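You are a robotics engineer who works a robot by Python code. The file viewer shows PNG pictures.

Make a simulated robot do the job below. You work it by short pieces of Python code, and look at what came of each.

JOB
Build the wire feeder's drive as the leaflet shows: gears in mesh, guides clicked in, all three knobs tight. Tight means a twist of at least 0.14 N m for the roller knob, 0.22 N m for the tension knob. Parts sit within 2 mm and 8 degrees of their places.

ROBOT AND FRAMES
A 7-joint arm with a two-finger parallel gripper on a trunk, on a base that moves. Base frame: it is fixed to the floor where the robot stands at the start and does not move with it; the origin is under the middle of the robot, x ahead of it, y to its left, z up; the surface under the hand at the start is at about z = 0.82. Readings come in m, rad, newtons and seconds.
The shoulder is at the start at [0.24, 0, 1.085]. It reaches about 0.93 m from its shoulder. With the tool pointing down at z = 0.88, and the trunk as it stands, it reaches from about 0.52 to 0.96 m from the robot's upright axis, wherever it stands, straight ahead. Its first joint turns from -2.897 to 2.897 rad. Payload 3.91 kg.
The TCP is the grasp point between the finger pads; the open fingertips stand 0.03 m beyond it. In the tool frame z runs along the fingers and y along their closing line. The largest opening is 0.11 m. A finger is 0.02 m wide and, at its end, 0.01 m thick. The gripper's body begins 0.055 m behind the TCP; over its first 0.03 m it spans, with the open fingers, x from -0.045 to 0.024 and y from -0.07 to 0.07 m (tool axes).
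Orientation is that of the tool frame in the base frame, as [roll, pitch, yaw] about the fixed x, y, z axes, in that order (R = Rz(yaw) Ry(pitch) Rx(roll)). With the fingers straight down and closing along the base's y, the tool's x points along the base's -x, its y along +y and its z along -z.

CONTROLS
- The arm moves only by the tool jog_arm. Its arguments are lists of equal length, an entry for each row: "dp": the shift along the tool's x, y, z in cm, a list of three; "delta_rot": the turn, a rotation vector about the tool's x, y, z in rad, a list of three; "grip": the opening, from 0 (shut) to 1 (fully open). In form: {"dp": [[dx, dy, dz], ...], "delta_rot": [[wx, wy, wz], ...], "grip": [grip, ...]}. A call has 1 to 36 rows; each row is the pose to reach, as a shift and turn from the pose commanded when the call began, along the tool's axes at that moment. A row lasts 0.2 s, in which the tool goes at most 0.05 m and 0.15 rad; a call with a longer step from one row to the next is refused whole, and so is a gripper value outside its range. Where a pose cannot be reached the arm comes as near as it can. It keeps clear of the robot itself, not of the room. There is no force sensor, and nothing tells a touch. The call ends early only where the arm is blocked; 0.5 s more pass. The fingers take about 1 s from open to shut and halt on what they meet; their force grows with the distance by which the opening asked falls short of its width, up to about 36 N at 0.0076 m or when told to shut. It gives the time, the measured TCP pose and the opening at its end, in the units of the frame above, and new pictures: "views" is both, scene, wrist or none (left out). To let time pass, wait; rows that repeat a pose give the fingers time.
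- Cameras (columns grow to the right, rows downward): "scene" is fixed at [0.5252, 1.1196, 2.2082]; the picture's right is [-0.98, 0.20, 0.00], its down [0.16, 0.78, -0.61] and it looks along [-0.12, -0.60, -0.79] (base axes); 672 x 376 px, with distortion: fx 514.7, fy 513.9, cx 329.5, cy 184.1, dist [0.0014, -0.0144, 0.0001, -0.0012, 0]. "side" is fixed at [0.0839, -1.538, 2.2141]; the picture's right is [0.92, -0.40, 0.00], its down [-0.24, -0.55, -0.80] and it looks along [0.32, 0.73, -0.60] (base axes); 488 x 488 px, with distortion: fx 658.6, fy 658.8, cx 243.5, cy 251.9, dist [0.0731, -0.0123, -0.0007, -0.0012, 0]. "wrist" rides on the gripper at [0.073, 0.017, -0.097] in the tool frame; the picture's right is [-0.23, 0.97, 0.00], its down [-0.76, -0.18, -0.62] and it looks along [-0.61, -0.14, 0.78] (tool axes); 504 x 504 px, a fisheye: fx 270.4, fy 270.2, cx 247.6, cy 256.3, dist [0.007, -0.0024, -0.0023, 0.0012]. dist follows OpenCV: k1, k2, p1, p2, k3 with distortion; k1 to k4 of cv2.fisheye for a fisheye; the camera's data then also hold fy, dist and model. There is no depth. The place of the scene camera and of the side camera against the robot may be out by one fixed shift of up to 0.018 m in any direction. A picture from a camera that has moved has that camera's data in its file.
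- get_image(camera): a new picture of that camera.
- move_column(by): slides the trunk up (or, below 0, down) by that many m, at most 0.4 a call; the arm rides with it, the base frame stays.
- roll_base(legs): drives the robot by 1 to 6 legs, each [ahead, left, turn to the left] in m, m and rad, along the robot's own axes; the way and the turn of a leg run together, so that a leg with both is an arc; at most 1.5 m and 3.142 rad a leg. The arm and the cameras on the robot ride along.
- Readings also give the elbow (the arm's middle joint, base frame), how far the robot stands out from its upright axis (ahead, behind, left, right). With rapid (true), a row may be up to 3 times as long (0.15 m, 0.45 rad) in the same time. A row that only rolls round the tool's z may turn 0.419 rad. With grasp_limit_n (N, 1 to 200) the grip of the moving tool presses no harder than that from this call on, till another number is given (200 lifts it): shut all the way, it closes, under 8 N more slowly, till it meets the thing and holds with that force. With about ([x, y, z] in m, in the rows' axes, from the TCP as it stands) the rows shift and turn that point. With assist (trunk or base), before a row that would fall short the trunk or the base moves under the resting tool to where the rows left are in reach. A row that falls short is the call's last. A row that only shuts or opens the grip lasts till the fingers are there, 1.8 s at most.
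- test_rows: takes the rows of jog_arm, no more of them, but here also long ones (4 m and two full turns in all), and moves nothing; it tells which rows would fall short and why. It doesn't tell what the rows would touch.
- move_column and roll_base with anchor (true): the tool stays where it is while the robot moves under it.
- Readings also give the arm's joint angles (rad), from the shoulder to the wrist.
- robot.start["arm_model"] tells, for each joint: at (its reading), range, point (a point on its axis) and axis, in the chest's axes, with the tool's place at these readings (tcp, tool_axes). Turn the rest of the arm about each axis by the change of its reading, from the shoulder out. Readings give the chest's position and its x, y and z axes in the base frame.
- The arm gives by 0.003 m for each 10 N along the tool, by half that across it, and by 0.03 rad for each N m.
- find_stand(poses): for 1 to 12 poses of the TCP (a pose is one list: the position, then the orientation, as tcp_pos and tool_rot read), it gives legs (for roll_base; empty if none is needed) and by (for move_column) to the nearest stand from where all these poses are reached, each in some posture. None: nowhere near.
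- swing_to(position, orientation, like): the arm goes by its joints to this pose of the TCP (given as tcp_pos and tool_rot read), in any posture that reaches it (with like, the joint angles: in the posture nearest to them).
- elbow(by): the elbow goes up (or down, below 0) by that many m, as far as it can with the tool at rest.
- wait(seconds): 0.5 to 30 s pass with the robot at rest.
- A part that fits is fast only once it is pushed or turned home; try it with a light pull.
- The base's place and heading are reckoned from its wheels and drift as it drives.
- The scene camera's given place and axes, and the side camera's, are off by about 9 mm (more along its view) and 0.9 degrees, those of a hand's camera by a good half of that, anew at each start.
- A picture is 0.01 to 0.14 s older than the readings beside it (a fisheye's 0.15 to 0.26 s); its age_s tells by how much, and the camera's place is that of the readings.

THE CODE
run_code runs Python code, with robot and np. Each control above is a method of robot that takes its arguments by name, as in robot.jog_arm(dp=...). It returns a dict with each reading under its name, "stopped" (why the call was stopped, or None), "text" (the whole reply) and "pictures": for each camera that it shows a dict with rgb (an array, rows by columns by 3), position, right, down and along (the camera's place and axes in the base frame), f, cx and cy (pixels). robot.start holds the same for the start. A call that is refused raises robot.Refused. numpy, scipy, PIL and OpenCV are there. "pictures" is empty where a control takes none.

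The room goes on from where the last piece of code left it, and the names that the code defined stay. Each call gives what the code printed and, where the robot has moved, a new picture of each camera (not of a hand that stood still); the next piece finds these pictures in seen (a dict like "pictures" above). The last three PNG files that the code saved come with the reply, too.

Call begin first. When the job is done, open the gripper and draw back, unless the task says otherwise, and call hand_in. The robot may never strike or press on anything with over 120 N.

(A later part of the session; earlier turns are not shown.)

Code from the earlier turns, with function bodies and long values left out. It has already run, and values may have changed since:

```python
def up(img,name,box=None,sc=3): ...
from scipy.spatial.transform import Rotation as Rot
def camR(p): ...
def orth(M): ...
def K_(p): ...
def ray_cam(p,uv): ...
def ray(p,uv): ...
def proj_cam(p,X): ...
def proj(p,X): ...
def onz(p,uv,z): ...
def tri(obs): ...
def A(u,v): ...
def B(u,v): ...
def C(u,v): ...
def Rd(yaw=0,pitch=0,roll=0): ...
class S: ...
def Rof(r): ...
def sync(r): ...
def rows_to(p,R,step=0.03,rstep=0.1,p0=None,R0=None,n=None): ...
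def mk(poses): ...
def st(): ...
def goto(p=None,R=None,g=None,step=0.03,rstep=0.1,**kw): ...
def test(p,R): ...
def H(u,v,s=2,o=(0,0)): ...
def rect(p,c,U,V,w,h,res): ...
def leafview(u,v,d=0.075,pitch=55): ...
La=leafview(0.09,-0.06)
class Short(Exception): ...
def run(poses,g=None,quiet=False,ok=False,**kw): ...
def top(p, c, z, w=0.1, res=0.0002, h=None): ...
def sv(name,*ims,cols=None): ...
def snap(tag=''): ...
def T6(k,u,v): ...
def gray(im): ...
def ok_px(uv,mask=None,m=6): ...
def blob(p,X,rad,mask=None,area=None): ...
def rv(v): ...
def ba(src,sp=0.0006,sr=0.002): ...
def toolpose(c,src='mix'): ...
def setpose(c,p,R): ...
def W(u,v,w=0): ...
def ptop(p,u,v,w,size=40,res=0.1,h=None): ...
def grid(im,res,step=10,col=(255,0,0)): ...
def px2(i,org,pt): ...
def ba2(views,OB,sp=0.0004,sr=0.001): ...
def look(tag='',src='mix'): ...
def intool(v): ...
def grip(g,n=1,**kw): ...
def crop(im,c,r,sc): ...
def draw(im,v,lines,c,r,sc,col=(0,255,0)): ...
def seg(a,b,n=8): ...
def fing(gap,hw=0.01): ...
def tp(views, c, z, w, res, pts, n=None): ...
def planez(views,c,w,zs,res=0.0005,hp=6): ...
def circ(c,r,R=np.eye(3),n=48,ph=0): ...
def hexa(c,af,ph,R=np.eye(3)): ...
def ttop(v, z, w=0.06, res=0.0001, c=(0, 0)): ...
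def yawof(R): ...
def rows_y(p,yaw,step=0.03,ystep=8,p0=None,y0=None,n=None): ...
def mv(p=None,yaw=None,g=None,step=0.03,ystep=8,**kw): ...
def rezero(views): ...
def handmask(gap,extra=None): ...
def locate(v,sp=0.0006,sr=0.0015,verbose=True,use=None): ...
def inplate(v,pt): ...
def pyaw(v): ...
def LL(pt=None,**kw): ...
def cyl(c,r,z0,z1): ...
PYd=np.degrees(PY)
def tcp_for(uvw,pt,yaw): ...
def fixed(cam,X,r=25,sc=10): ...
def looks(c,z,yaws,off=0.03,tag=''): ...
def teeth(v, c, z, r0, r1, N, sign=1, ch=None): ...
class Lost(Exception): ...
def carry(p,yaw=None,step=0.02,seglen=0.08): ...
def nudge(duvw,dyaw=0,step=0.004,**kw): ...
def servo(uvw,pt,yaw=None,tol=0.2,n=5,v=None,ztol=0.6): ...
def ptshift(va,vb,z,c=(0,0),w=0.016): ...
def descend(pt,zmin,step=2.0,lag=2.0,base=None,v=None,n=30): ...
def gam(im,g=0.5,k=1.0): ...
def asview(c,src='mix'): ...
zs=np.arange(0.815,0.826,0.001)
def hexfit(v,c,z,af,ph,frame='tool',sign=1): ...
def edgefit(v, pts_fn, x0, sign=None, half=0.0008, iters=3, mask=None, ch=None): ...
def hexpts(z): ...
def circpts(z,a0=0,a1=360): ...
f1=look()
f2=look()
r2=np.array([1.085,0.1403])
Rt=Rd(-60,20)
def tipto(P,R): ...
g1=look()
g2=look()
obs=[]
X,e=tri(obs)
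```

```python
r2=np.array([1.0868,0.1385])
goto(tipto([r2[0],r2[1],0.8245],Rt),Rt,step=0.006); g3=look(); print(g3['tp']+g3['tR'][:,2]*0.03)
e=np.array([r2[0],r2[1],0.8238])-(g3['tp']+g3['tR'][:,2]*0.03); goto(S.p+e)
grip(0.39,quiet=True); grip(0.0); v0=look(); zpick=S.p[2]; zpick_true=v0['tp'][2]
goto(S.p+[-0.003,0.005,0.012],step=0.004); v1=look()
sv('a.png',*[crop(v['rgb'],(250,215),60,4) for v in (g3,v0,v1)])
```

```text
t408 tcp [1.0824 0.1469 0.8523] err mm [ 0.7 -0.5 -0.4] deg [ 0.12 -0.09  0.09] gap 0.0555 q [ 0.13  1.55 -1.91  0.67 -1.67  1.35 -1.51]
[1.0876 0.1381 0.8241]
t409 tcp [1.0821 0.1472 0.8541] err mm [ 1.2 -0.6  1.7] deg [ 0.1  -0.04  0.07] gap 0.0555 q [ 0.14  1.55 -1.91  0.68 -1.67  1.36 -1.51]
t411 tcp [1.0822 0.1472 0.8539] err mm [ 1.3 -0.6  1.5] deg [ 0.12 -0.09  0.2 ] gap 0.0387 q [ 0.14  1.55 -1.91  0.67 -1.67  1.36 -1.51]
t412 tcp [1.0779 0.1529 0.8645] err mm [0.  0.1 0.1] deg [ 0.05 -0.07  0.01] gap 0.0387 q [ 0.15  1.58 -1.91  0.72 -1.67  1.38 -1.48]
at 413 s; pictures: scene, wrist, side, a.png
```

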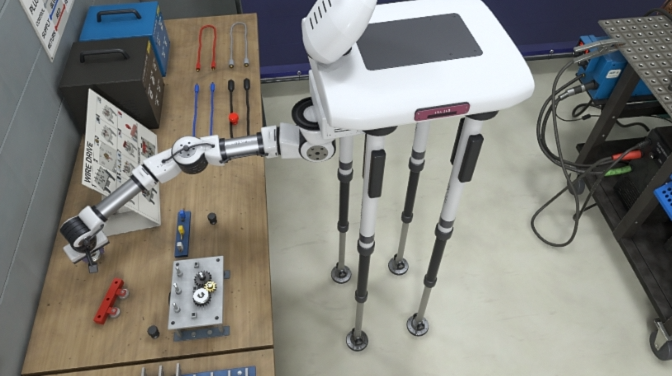

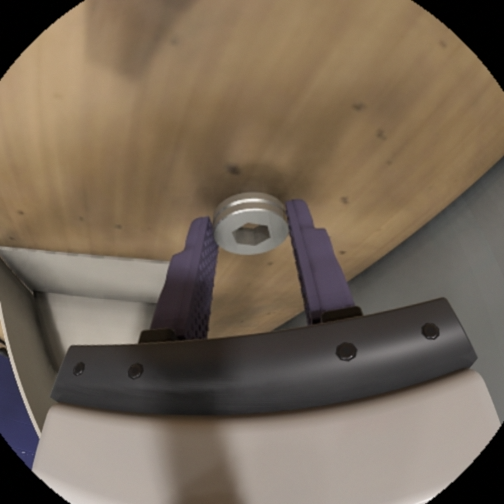

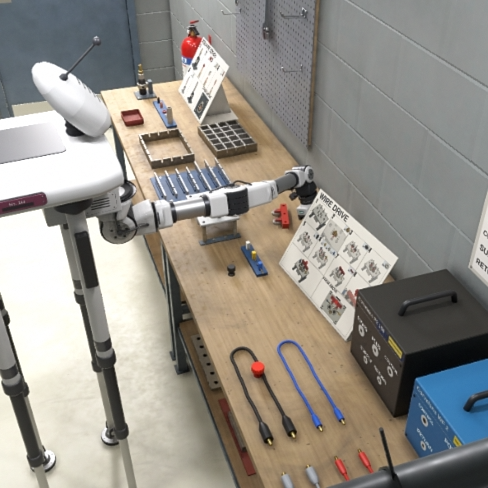

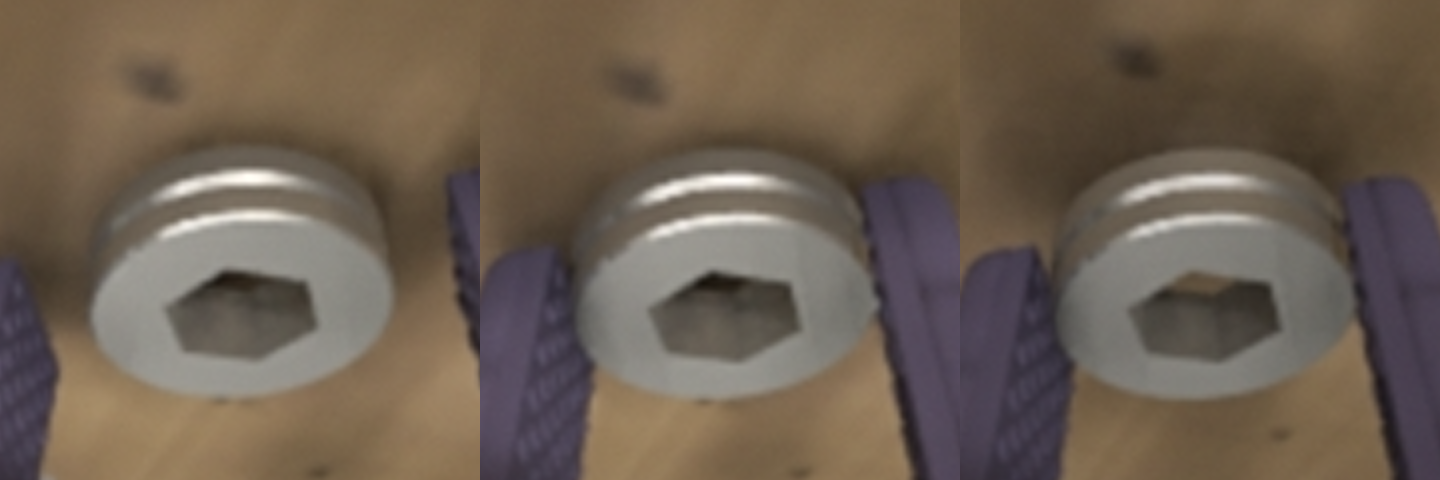

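```python
def carryR(p,R=None,step=0.02,seglen=0.08):
    g0=S.r['finger_gap']; p0=S.p.copy(); R0=S.R.copy(); p=np.array(p,float); R=R0 if R is None else R
    n=max(1,int(np.ceil(np.linalg.norm(p-p0)/seglen))); w=Rot.from_matrix(R0.T@R).as_rotvec()
    for i in range(1,n+1):
        goto(p0+(p-p0)*i/n,R0@rv(w*i/n),step=step,quiet=True)
        if abs(S.r['finger_gap']-g0)>0.0015: st(); raise Lost()
    st()
carryR([1.05,0.18,0.90],step=0.012)
carryR([0.93,0.19,0.94])
carryR([0.78,0.15,0.94])
carryR([0.72,-0.06,0.92])
carryR([0.72,-0.08,0.865],step=0.012)
goto([0.72,-0.08,zpick+0.0005],step=0.003); v=look(); print(v['tp'],zpick_true)
grip(0.42,quiet=True); grip(0.5,quiet=True); goto(S.p+[0,0,0.05],step=0.012,g=None)
r2=(S.p+S.R[:,2]*0.03)[:2]
goto([r2[0],r2[1],0.90],Rd(-60,0),g=1.0); S.yaw=-60
VA=looks(r2,0.89,[-10,-90,-170])
sv('b.png',*[grid(top(v,r2,0.832,0.07,0.00014),0.14,5) for v in VA],cols=3)
```

```text
t414 tcp [1.0511 0.1795 0.9004] err mm [ 1.1 -0.5  0.4] deg [ 0.12 -0.09 -0.03] gap 0.0386 q [ 0.2   1.66 -1.89  0.93 -1.65  1.44 -1.35]
t417 tcp [0.9304 0.1901 0.9419] err mm [0.4 0.1 1.9] deg [ 0.2  -0.11  0.05] gap 0.0386 q [ 0.44  1.82 -1.83  1.57 -1.61  1.5  -0.99]
t420 tcp [0.7816 0.1489 0.939 ] err mm [ 1.6 -1.1 -1. ] deg [ 0.05 -0.07  0.07] gap 0.0386 q [ 0.72  1.92 -1.78  2.15 -1.61  1.48 -0.68]
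t424 tcp [ 0.7196 -0.0605  0.9199] err mm [-0.4 -0.5 -0.1] deg [ 0.15 -0.14  0.1 ] gap 0.0386 q [ 1.38  1.9  -1.78  2.38 -1.81  1.35 -1.06]
t425 tcp [ 0.7196 -0.0791  0.8661] err mm [-0.4  0.9  1.1] deg [0.12 0.03 0.05] gap 0.0386 q [ 1.38  1.82 -1.94  2.34 -1.97  1.29 -1.05]
t426 tcp [ 0.7191 -0.0793  0.853 ] err mm [-0.9  0.7  0.1] deg [ 0.15 -0.02  0.07] gap 0.0386 q [ 1.37  1.8  -1.97  2.33 -2.    1.28 -1.04]
[ 0.7196 -0.0793  0.8533] 0.8528021461348657
t430 tcp [ 0.7198 -0.0798  0.9027] err mm [-0.2  0.2 -0.2] deg [ 0.15 -0.02  0.07] gap 0.0545 q [ 1.41  1.87 -1.84  2.35 -1.87  1.31 -1.09]
t431 tcp [ 0.7259 -0.0885  0.9011] err mm [0.8 0.4 1.1] deg [-0.   -0.11  0.15] gap 0.11 q [ 1.48  1.78 -1.78  2.16 -1.51  1.28 -1.45]
t433 tcp [ 0.7553 -0.0924  0.8911] err mm [0.6 1.7 1.1] deg [ 0.14 -0.08 -0.06] gap 0.11 q [ 1.41  1.74 -1.79  2.05 -1.51  1.3  -2.35]
t436 tcp [ 0.7251 -0.1192  0.8906] err mm [-0.  -0.3  0.6] deg [-0.11 -0.03  0.13] gap 0.11 q [ 1.52  1.78 -1.81  2.11 -1.51  1.26 -1.02]
t439 tcp [ 0.6957 -0.0928  0.8898] err mm [ 0.1  1.3 -0.2] deg [-0.34  0.06 -0.2 ] gap 0.11 q [ 1.54  1.83 -1.83  2.23 -1.52  1.21  0.48]
at 439 s; pictures: scene, wrist, side, b.png
```

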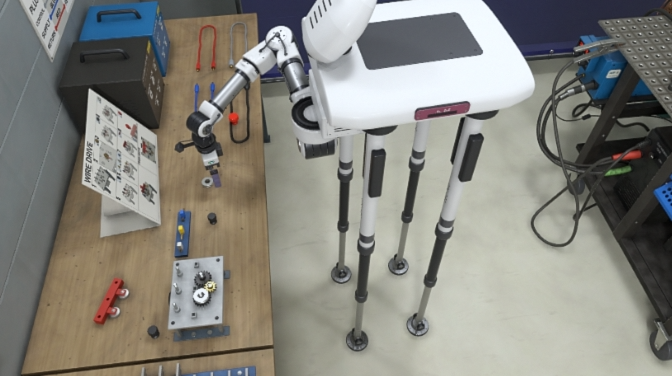

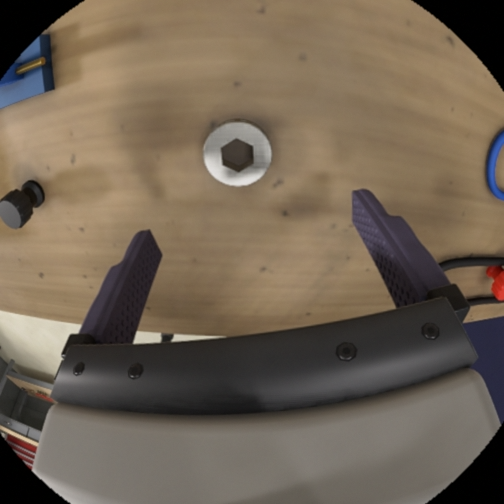

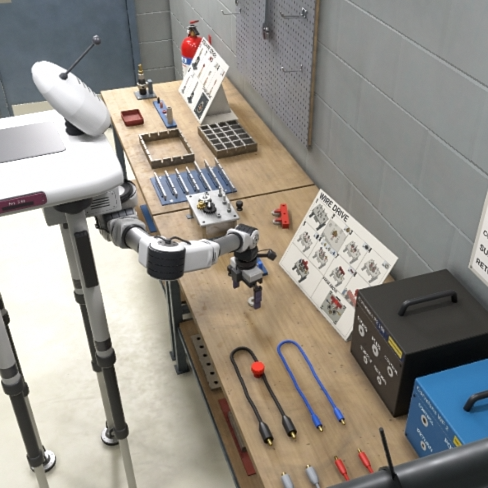

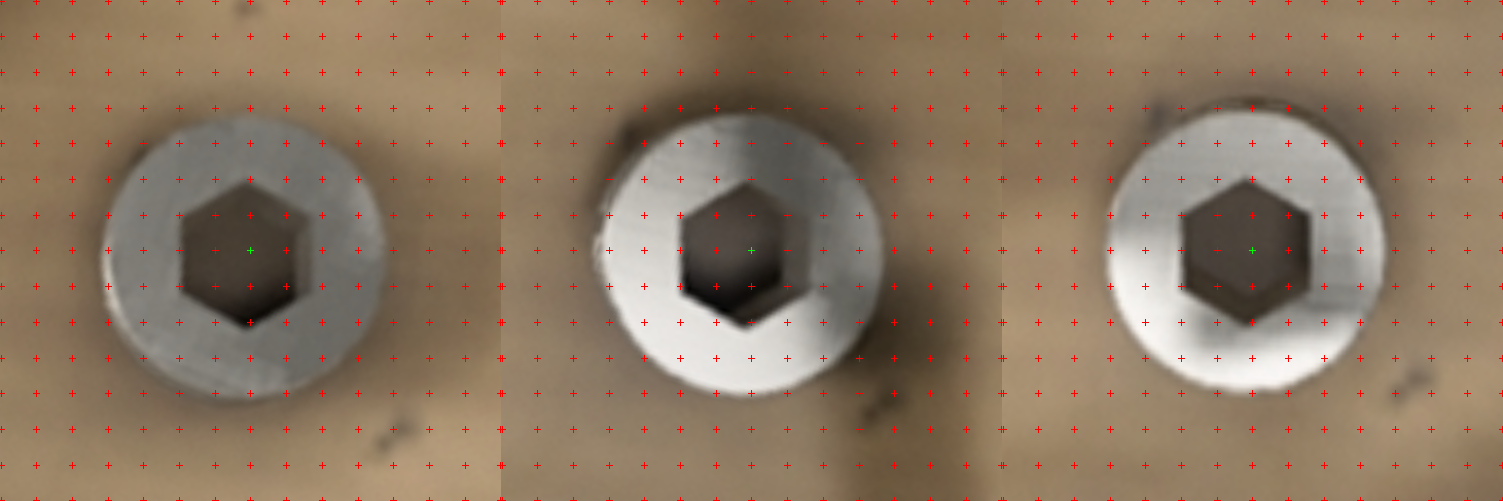

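```python
obs=[]
for v in VA:
    x,e,n=edgefit(v,hexpts(0.832),[r2[0]-0.0005,r2[1]+0.0007,0.0184,0],sign=1); print(x[:3]*1000,np.degrees(x[3]),e,n)
    obs.append((v,proj(v,[x[0],x[1],0.832])[0]))
X,e=tri(obs); print(X,e); r2=X[:2]; zr=X[2]
mv([r2[0],r2[1],0.88],-51.6,g=0.48,quiet=True)
mv([r2[0],r2[1],zr+0.0205],step=0.007); v=look(); print(v['tp'])
dz=v['tp'][2]-zr
x,e,n=edgefit(intool(v),hexpts(dz),[0,0,0.0184,np.radians(8.4)],sign=1,half=0.002);x,e,n=edgefit(intool(v),hexpts(dz),x,sign=1); print(dz,x[:3]*1000,np.degrees(x[3]),e,n)
grip(0.39,quiet=True); grip(0.0); v0=look(); dz=v0['tp'][2]-zr
x,e,n=edgefit(intool(v0),hexpts(dz),x,sign=1,half=0.002);x,e,n=edgefit(intool(v0),hexpts(dz),x,sign=1); print(dz,x[:3]*1000,np.degrees(x[3]),e,n)
carry(S.p+[0,0,0.02],step=0.005); v1=look()
sv('a.png',grid(ttop(v0,dz,0.056,0.00008),0.08,5),grid(ttop(v1,dz,0.056,0.00008),0.08,5))
```

```text
[724.5532 -88.3168  18.2577] 0.426095981230341 0.07877618166212569 42
[724.4385 -88.0309  18.0714] 0.4553573546898563 0.06706683833169116 34
[724.8535 -88.0441  18.1688] 0.033216114524972896 0.07570077344283545 42
[ 0.7246 -0.0882  0.8317] [array([ 0.3, -0.2]), array([0.3, 0. ]), array([0.3, 0.3])]
t444 tcp [ 0.7256 -0.0886  0.853 ] err mm [ 1.  -0.4  0.8] deg [ 0.2  -0.25 -0.11] gap 0.0531 q [ 1.45  1.73 -1.89  2.14 -1.61  1.22 -1.57]
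[ 0.7252 -0.0886  0.8527]
0.021019556373675252 [ 0.1322 -0.2536 18.2952] 7.718361709714172 0.11688721691573281 41
t446 tcp [ 0.7253 -0.0885  0.8532] err mm [ 0.7 -0.3  1. ] deg [ 0.11 -0.32 -0.11] gap 0.0389 q [ 1.45  1.73 -1.89  2.14 -1.61  1.22 -1.57]
0.020986243060537424 [ 0.1362 -0.3163 18.2699] 8.213361210989929 0.16445015534453244 42
t448 tcp [ 0.7254 -0.0866  0.8726] err mm [0.8 1.6 0.4] deg [ 0.04 -0.23 -0.11] gap 0.0389 q [ 1.46  1.76 -1.85  2.15 -1.57  1.24 -1.58]
at 448 s; pictures: scene, wrist, side, a.png
```

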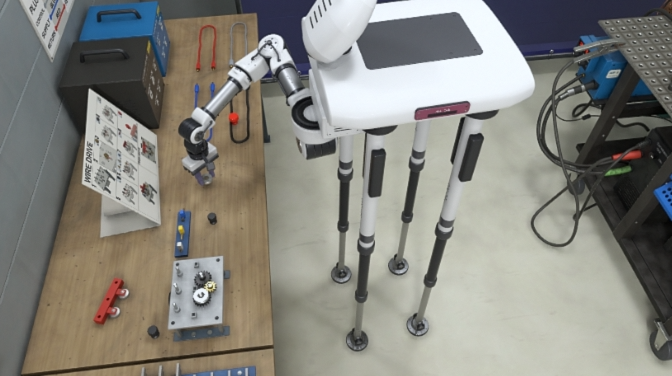

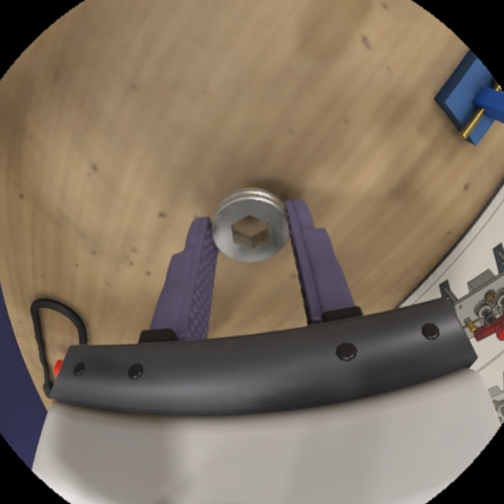

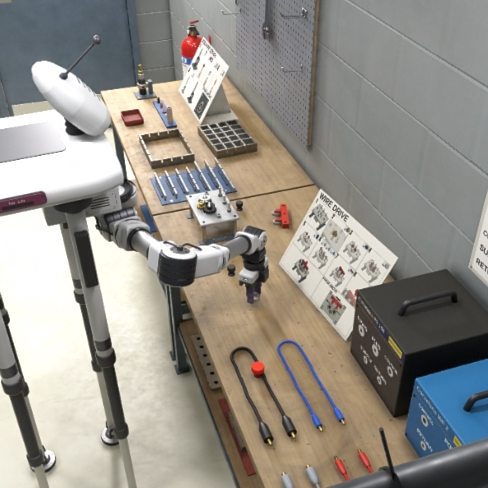

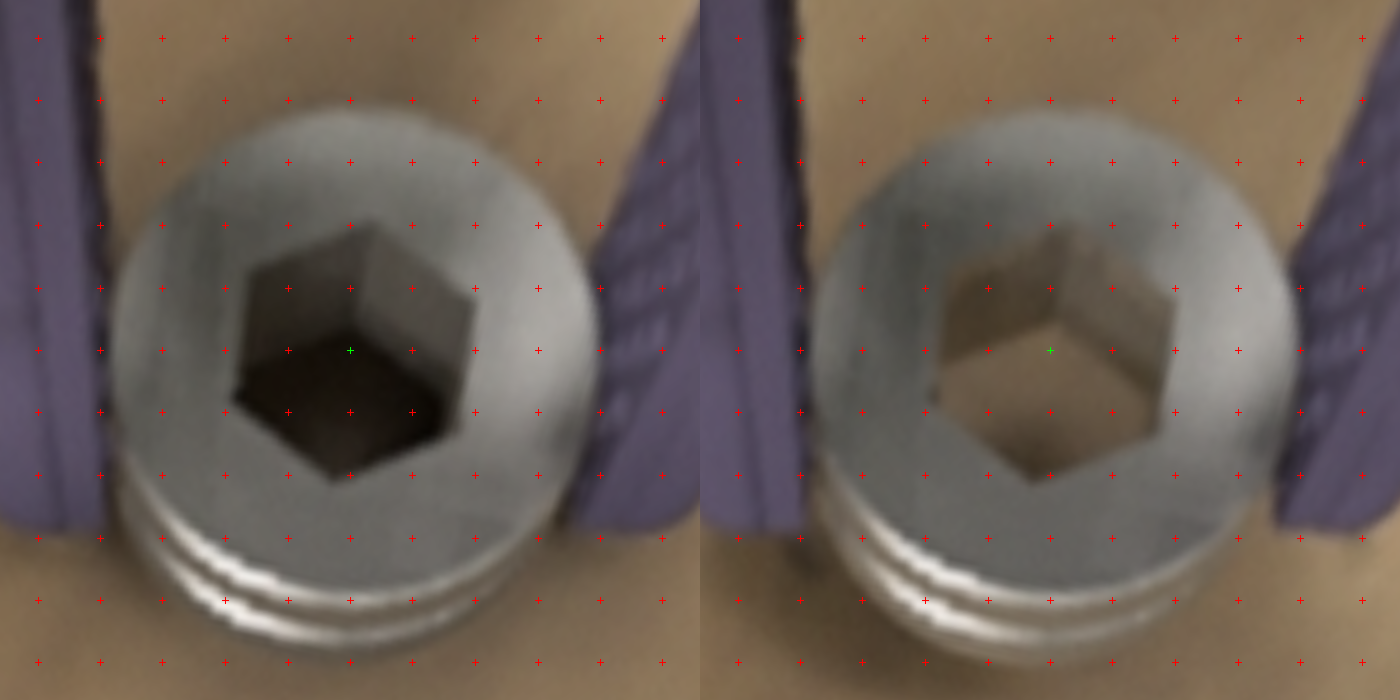

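```python
pt=np.array([0.2,-0.1,33.0]); S.held=[cyl((0,0),0.0215,0.02,0.034)]
carry([0.665,0.0,0.90],PYd-0.3)
carry([0.655,0.19,0.90])
carry([0.66,0.21,1.0],step=0.012,seglen=0.04)
carry(tcp_for((-18,-30,52),pt,PYd-0.3)); v=LL(pt)
nudge(np.array([-18,-30,41])-inplate(v,pt)); v=LL(pt)
nudge(np.array([-18,-30,28])-inplate(v,pt)); v=servo((-18,-30,26),pt,-0.3,tol=0.45,n=3,ztol=1.2)
sv('a.png',crop(v['rgb'],(250,220),120,3),grid(gam(ttop(v,dz,0.072),0.8,1.2),0.1,5))
```

```text
t450 tcp [0.6653 0.0023 0.9   ] err mm [0.3 2.3 0. ] deg [-0.3  -0.38  0.09] gap 0.0389 q [ 1.44  1.82 -1.78  2.44 -1.57  1.25 -2.08]
t454 tcp [0.6548 0.1904 0.8994] err mm [-0.2  0.4 -0.6] deg [-0.17 -0.22 -0.08] gap 0.0389 q [ 0.83  1.76 -1.75  2.44 -1.59  1.31 -1.46]
t457 tcp [0.6597 0.2113 0.9984] err mm [-0.3  1.3 -1.6] deg [-0.17 -0.22 -0.08] gap 0.0389 q [ 0.82  1.87 -1.46  2.38 -1.29  1.43 -1.5 ]
t459 tcp [0.7405 0.3448 0.9925] err mm [-0.7  2.3 -2. ] deg [-0.28 -0.21 -0.08] gap 0.0389 q [ 0.38  1.85 -1.6   1.94 -1.32  1.45 -1.51]
  loc [0, 1, 2, 4] res px 0.26 true-cmd [-1.22  1.23 -1.59] [-0.14 -0.14 -0.11]
  part at [-19.22 -28.95  50.41] yaw -0.41 tilt [ 0.14 -0.14]
  loc [0, 1, 2, 4] res px 0.25 true-cmd [-0.35  1.64 -1.25] [-0.1  -0.12 -0.09]
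  part at [-17.19 -29.5   41.34] yaw -0.39 tilt [ 0.12 -0.1 ]
  loc [0, 1, 2, 4] res px 0.34 true-cmd [ 0.88  1.03 -0.33] [-0.11 -0.1  -0.1 ]
  part at [-16.73 -30.51  28.92] yaw -0.40 tilt [ 0.1  -0.11]
  loc [0, 1, 2, 4] res px 0.37 true-cmd [ 0.08  0.86 -0.75] [-0.09 -0.11 -0.2 ]
  part at [-18.78 -30.22  25.59] yaw -0.40 tilt [ 0.11 -0.09]
  loc [0, 1, 2, 4] res px 0.36 true-cmd [ 0.4   0.51 -1.31] [-0.14 -0.09 -0.3 ]
  part at [-17.66 -30.35  25.43] yaw -0.41 tilt [ 0.09 -0.14]
  loc [0, 1, 2, 4] res px 0.39 true-cmd [-0.13  0.3  -1.64] [-0.12 -0.1   0.09]
  part at [-18.51 -30.24  25.68] yaw 0.09 tilt [ 0.1  -0.12]
at 466 s; pictures: scene, wrist, side, a.png
```

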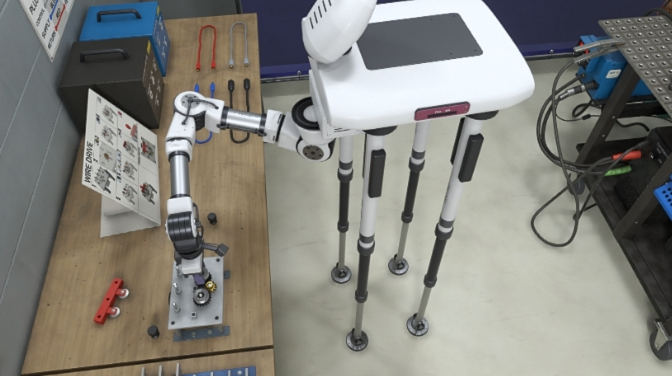

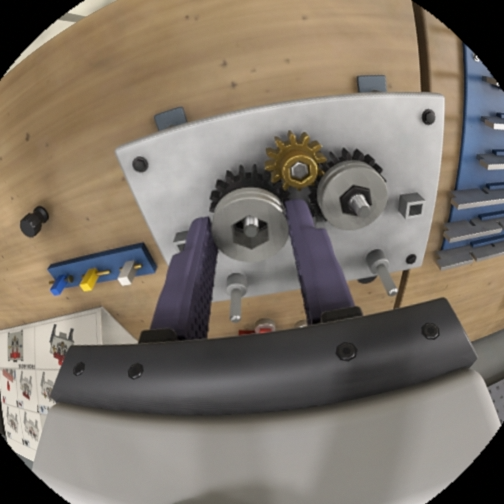

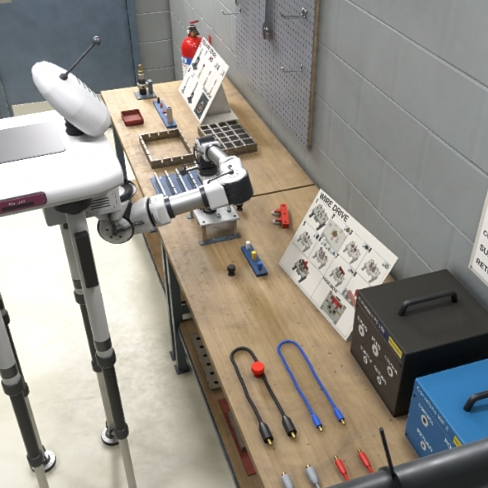

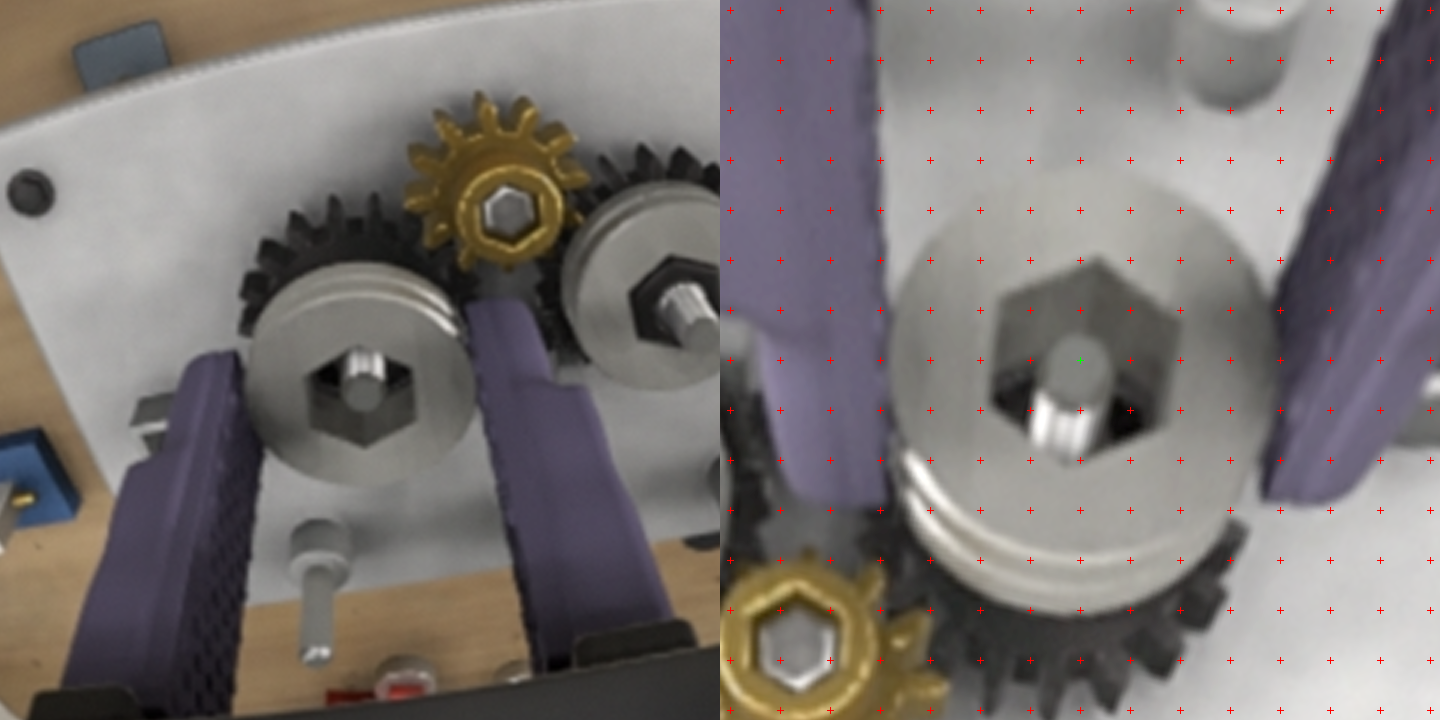

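```python
nudge((0.3,0.2,-1.5)); v=descend(pt,8,1.5,2.2,-1.0)
sv('a.png',crop(v['rgb'],(250,220),120,3),grid(gam(ttop(v,dz,0.072),0.8,1.2),0.1,5))
```

```text
loc [0, 1, 2, 4] res px 0.35 true-cmd [-0.37  0.08 -1.51] [-0.08 -0.08  0.11]
  part at [-18.44 -30.26  24.31] yaw 0.11 tilt [ 0.08 -0.08]
  loc [0, 1, 2, 4] res px 0.39 true-cmd [-0.44  0.22 -1.2 ] [-0.15 -0.12  0.08]
  part at [-18.49 -30.16  23.11] yaw 0.09 tilt [ 0.12 -0.15]
  loc [0, 1, 2, 4] res px 0.33 true-cmd [-0.28  0.21 -1.14] [-0.14 -0.14  0.09]
  part at [-18.33 -30.16  21.67] yaw 0.09 tilt [ 0.14 -0.14]
  loc [0, 1, 2, 4] res px 0.33 true-cmd [-0.21  0.21 -0.99] [-0.12 -0.08  0.09]
  part at [-18.29 -30.14  20.33] yaw 0.09 tilt [ 0.08 -0.12]
  loc [0, 1, 2, 4] res px 0.3 true-cmd [-0.2   0.17 -0.9 ] [-0.08 -0.1   0.11]
  part at [-18.27 -30.16  18.91] yaw 0.11 tilt [ 0.1  -0.08]
  loc [0, 1, 2, 4] res px 0.34 true-cmd [-0.2   0.21 -0.67] [-0.11 -0.09  0.09]
  part at [-18.27 -30.12  17.65] yaw 0.10 tilt [ 0.09 -0.11]
  loc [0, 1, 2, 4] res px 0.39 true-cmd [-0.06  0.22 -1.12] [-0.13 -0.09  0.09]
  part at [-18.14 -30.12  15.7 ] yaw 0.10 tilt [ 0.09 -0.13]
  loc [0, 1, 2, 4] res px 0.36 true-cmd [-0.04  0.21 -0.99] [-0.11 -0.09  0.09]
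  part at [-18.12 -30.12  14.32] yaw 0.09 tilt [ 0.09 -0.11]
  loc [0, 1, 2, 4] res px 0.33 true-cmd [-0.04  0.23 -0.77] [-0.11 -0.07  0.08]
  part at [-18.13 -30.1   13.04] yaw 0.08 tilt [ 0.07 -0.11]
  loc [0, 1, 2, 4] res px 0.36 true-cmd [ 0.02  0.21 -0.61] [-0.1  -0.06  0.1 ]
  part at [-18.07 -30.11  11.7 ] yaw 0.10 tilt [ 0.06 -0.1 ]
  loc [0, 1, 2, 4] res px 0.36 true-cmd [0.05 0.2  0.63] [-0.   -0.1   0.09]
  part at [-18.03 -30.06  11.44] yaw 0.10 tilt [ 0.1 -0. ]
  loc [0, 1, 2, 4] res px 0.36 true-cmd [-0.01  0.15  2.13] [ 0.06 -0.15  0.08]
  part at [-18.05 -30.08  11.45] yaw 0.09 tilt [0.15 0.06]
  blocked
at 478 s; pictures: scene, wrist, side, a.png
```

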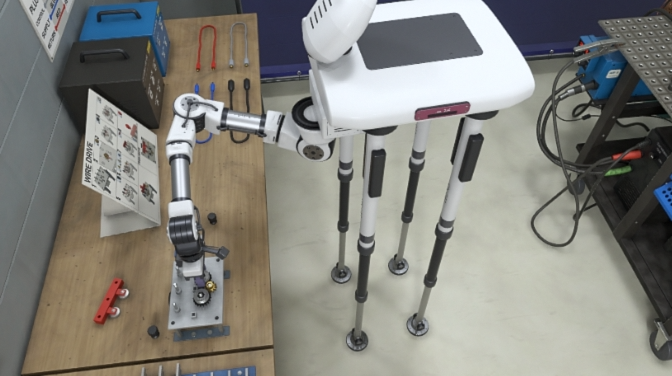

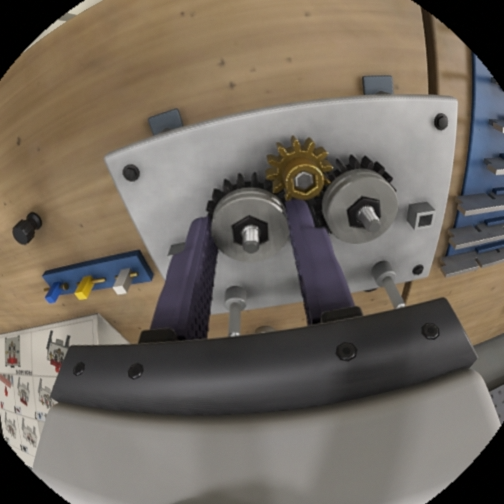

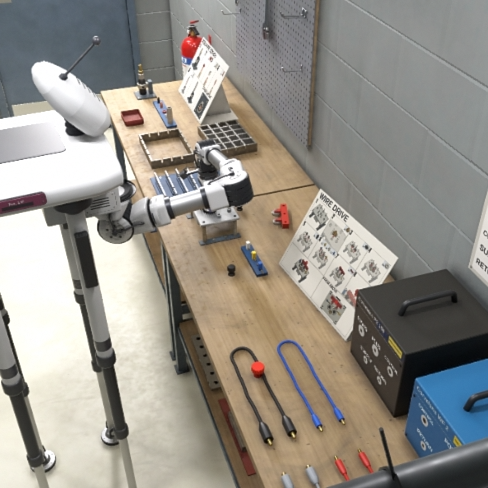

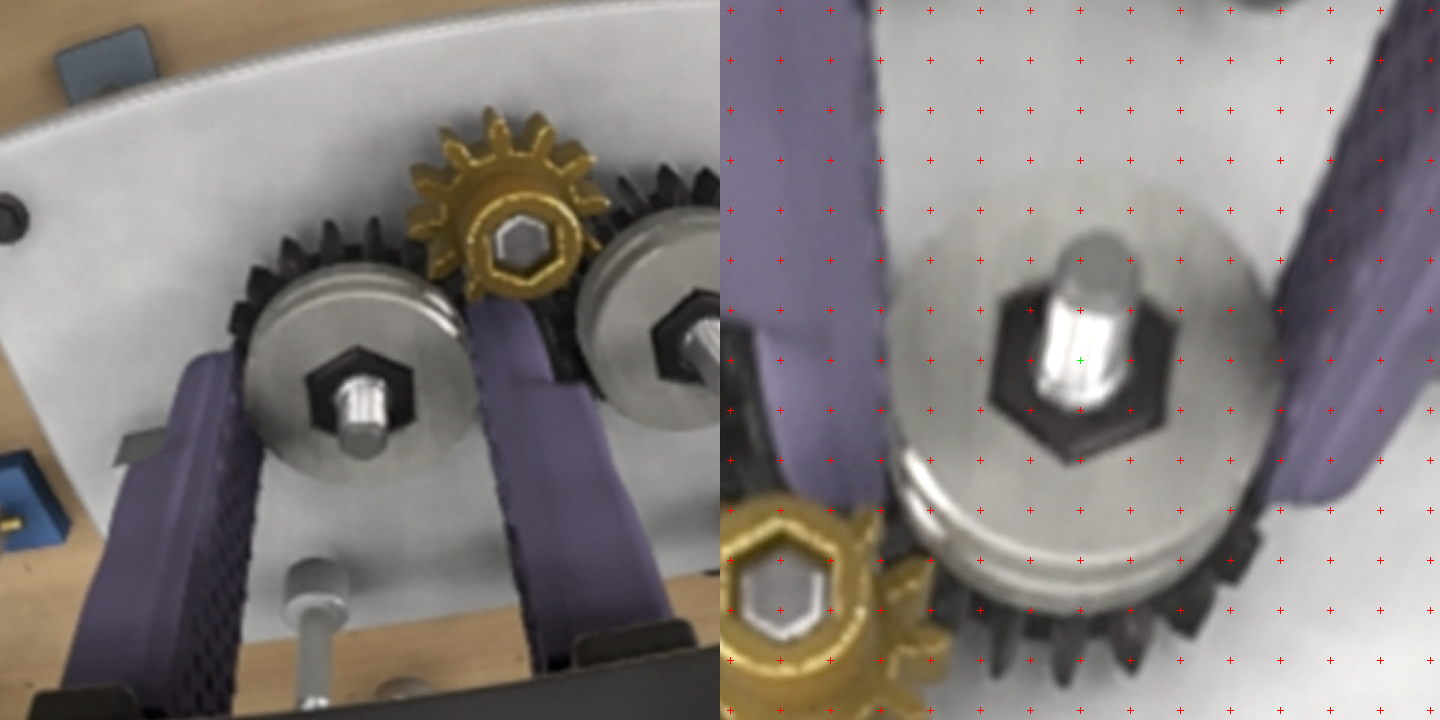

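```python
nudge((0,0,2.8)); grip(0.40,quiet=True); nudge((0,0,50),step=0.01); S.held=None
VG=[]
for y,d in ((PYd,(30,10,0)),(PYd-90,(0,-30,0))):
    mv(W(-20+d[0],d[1],100),y,g=1.0,quiet=True); VG.append(LL())
sv('a.png',*[grid(gam(ptop(w,-22,0,23,120,0.1,64),0.7,1.3),0.1,5) for w in VG],cols=1)
mv([0.72,0.16,1.02],-60,quiet=True)
k1=np.array([0.715,0.075])
mv([0.72,0.08,0.96],-20,quiet=True)
VA=looks(k1,0.915,[20,-70,-160],0.01)
sv('b.png',*[grid(gam(top(v,k1,0.852,0.07,0.00014),0.7,2),0.14,5) for v in VA])
```

```text
loc [0, 1, 4, 5, 6] res px 0.34 true-cmd [-0.2   0.65 -1.03] [-0.03 -0.06 -0.01]
  loc [0, 1, 4, 5, 6] res px 0.2 true-cmd [ 0.21  0.38 -0.97] [-0.08 -0.07  0.01]
t490 tcp [0.7239 0.0791 0.9126] err mm [-0.5  0.7 -2.4] deg [-0.11  0.02  0.03] gap 0.1097 q [ 1.15  1.63 -1.62  2.29 -1.56  1.5  -2.35]
t494 tcp [0.719  0.0653 0.9147] err mm [ 0.6 -0.3 -0.3] deg [-0.2  -0.29  0.01] gap 0.1097 q [ 1.19  1.66 -1.62  2.31 -1.55  1.48 -0.81]
t497 tcp [0.7065 0.0713 0.9158] err mm [ 0.9 -0.3  0.8] deg [-0.23  0.04  0.11] gap 0.1097 q [ 1.2   1.68 -1.62  2.34 -1.53  1.46  0.79]
at 497 s; pictures: scene, wrist, side, a.png, b.png
```

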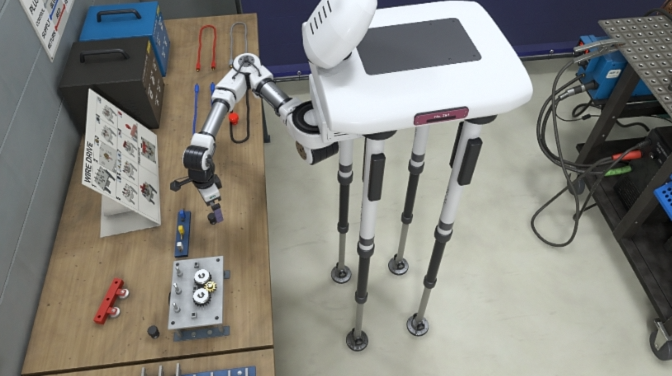

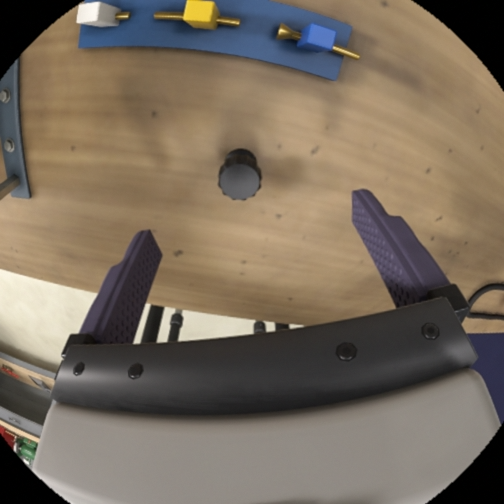

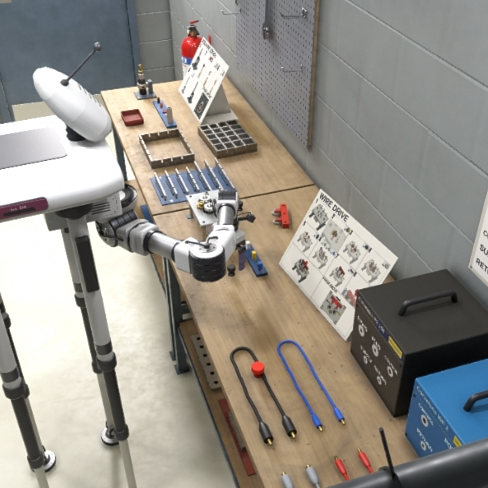

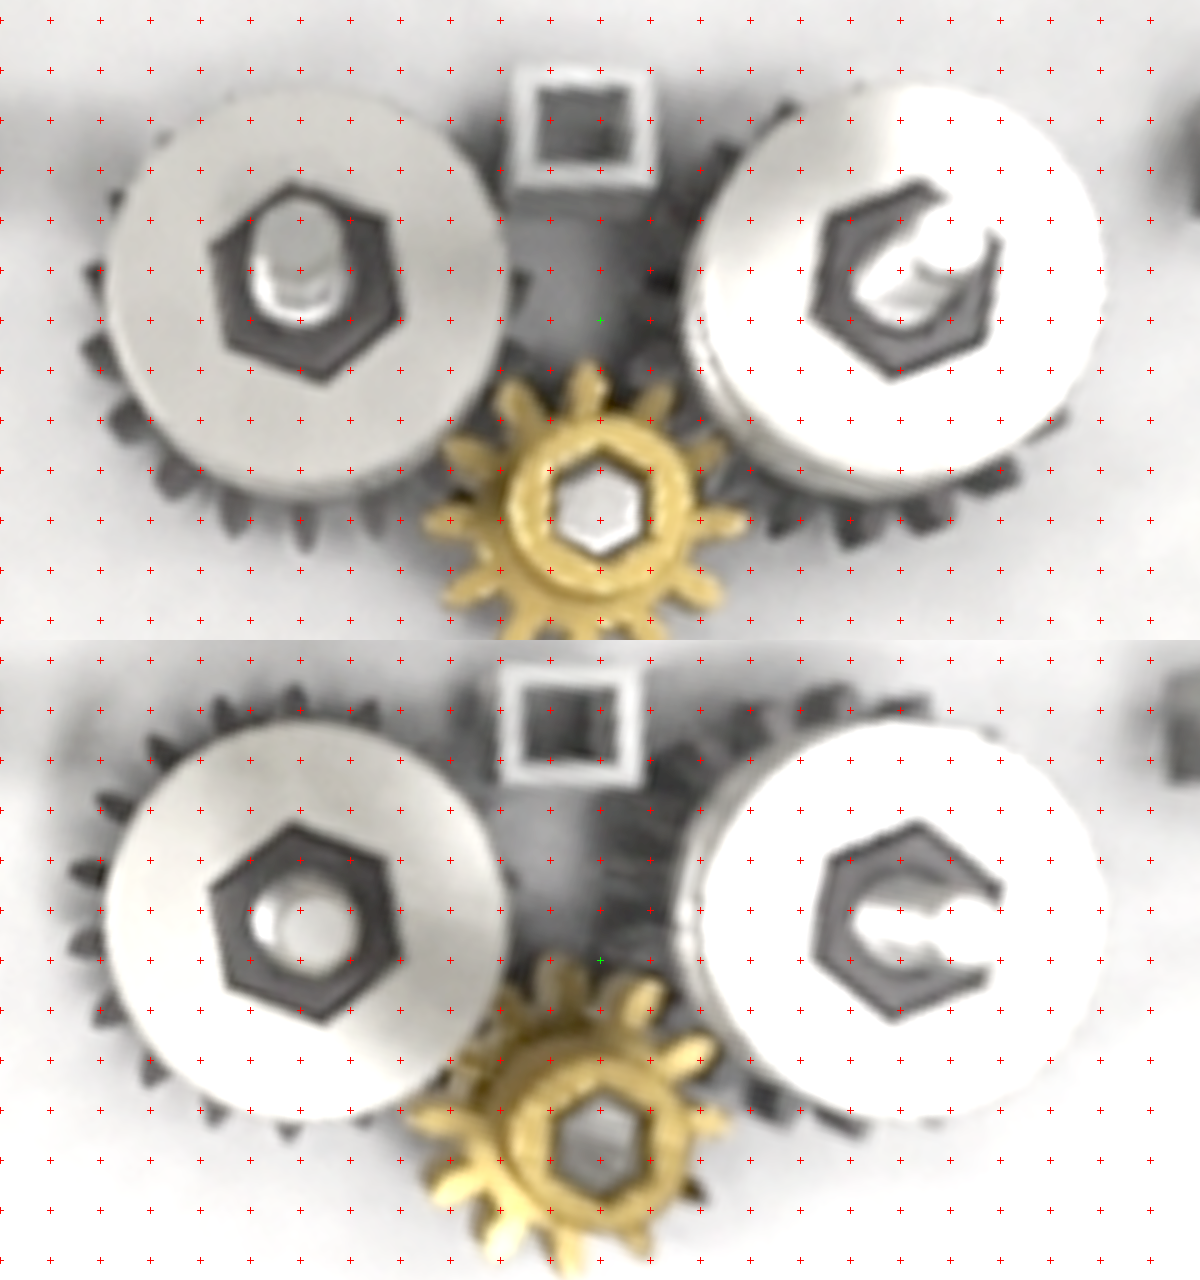

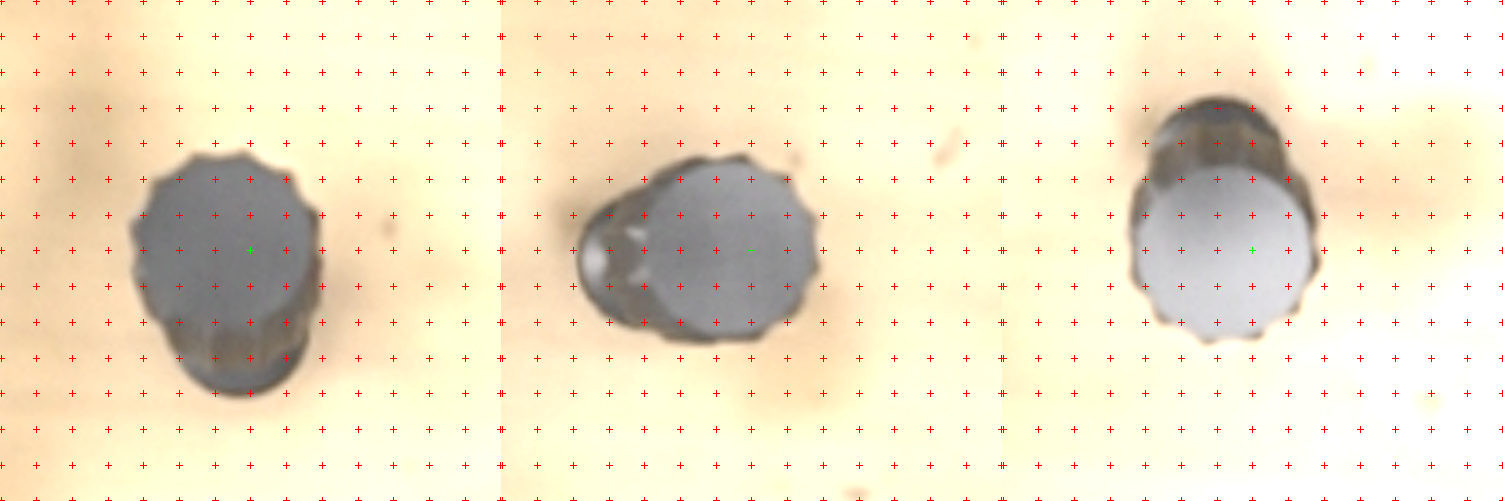

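```python
X,e=tp(VA,k1,0.852,0.07,0.00014,[(224,243),(728,248),(1224,254)]); print(X,e); k1=X[:2]; zk=X[2]
print(np.c_[zs,planez(VA,[0.66,0.03],0.07,zs).mean(1)])
mv([k1[0],k1[1],0.905],6.5,g=0.36,quiet=True)
mv([k1[0],k1[1],zk+0.011],step=0.008); v=look(); print(v['tp'])
dz=v['tp'][2]-zk
def side(v,c,zc,w=0.05,h=0.06,res=0.0001):
    # picture of the vertical plane through c that faces the camera
    d=np.array([c[0],c[1],0])-v['position']*[1,1,0]; d/=np.linalg.norm(d); U=np.cross(d,[0,0,1.])
    return rect(v,[c[0],c[1],zc],U,[0,0,-1],w,h,res)
sv('a.png',grid(gam(ttop(v,dz,0.06),0.7,1.5),0.1,5),grid(gam(side(v,k1,0.84),0.7,1.5),0.1,5),grid(gam(side(asview(VG[0]['raw']),k1,0.84),0.7,1.5),0.1,5))
```

```text
[0.7152 0.0788 0.8536] [array([ 0.4, -0.1]), array([0. , 0.1]), array([ 0.3, -0.1])]
[[0.815  0.1519]
 [0.816  0.2979]
 [0.817  0.4656]
 [0.818  0.6376]
 [0.819  0.7829]
 [0.82   0.8678]
 [0.821  0.8619]
 [0.822  0.7647]
 [0.823  0.6049]
 [0.824  0.4181]
 [0.825  0.2382]
 [0.826  0.0868]]
t504 tcp [0.716  0.0801 0.8638] err mm [ 0.8  1.3 -0.8] deg [-0.04  0.05 -0.22] gap 0.0391 q [ 1.15  1.57 -1.75  2.3  -1.69  1.44 -2.09]
[0.7151 0.0797 0.8649]
at 504 s; pictures: scene, wrist, side, a.png
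```

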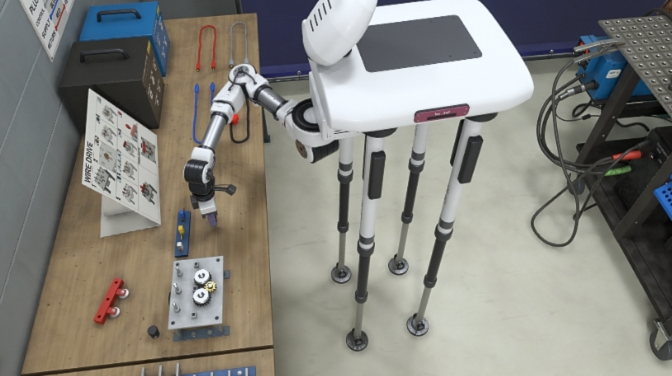

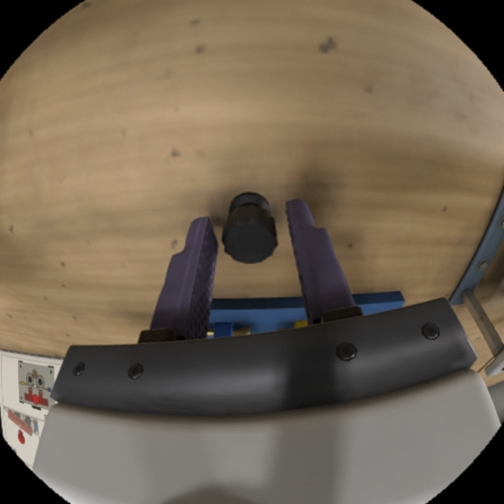

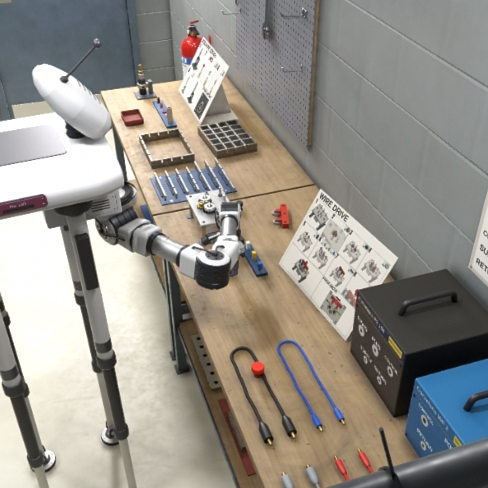

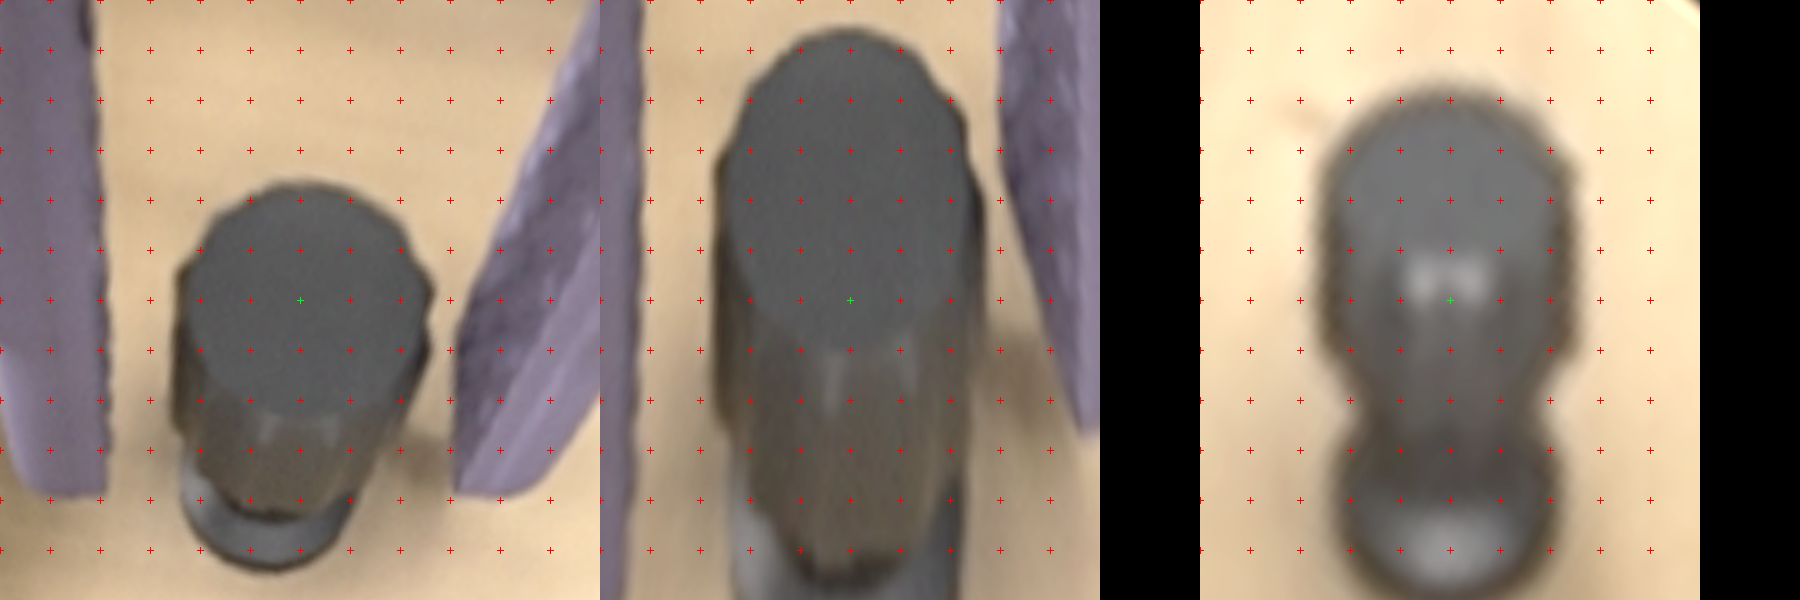

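```python
mv(S.p+S.R@np.array([0,-0.0006,0])); grip(0.26,quiet=True); grip(0.0); v0=look(); dz=v0['tp'][2]-zk; print(dz)
carry(S.p+[0,0,0.02],step=0.005); v1=look()
sv('a.png',grid(gam(ttop(v0,dz,0.05,0.00008),0.7,1.5),0.08,5),grid(gam(ttop(v1,dz+0.032,0.05,0.00008),0.7,1.5),0.08,5))
```

```text
t505 tcp [0.7144 0.0783 0.8657] err mm [-0.9  0.1  1.1] deg [-0.04  0.05 -0.22] gap 0.0391 q [ 1.15  1.57 -1.75  2.3  -1.69  1.44 -2.1 ]
t506 tcp [0.7154 0.0782 0.8655] err mm [0.1 0.  0.9] deg [-0.04  0.05 -0.22] gap 0.0261 q [ 1.15  1.57 -1.75  2.3  -1.69  1.44 -2.1 ]
0.011448782031808435
t508 tcp [0.7161 0.0779 0.8844] err mm [ 0.8 -0.3 -0.2] deg [-0.03 -0.06 -0.22] gap 0.0261 q [ 1.16  1.6  -1.7   2.3  -1.64  1.45 -2.1 ]
at 508 s; pictures: scene, wrist, side, a.png
```

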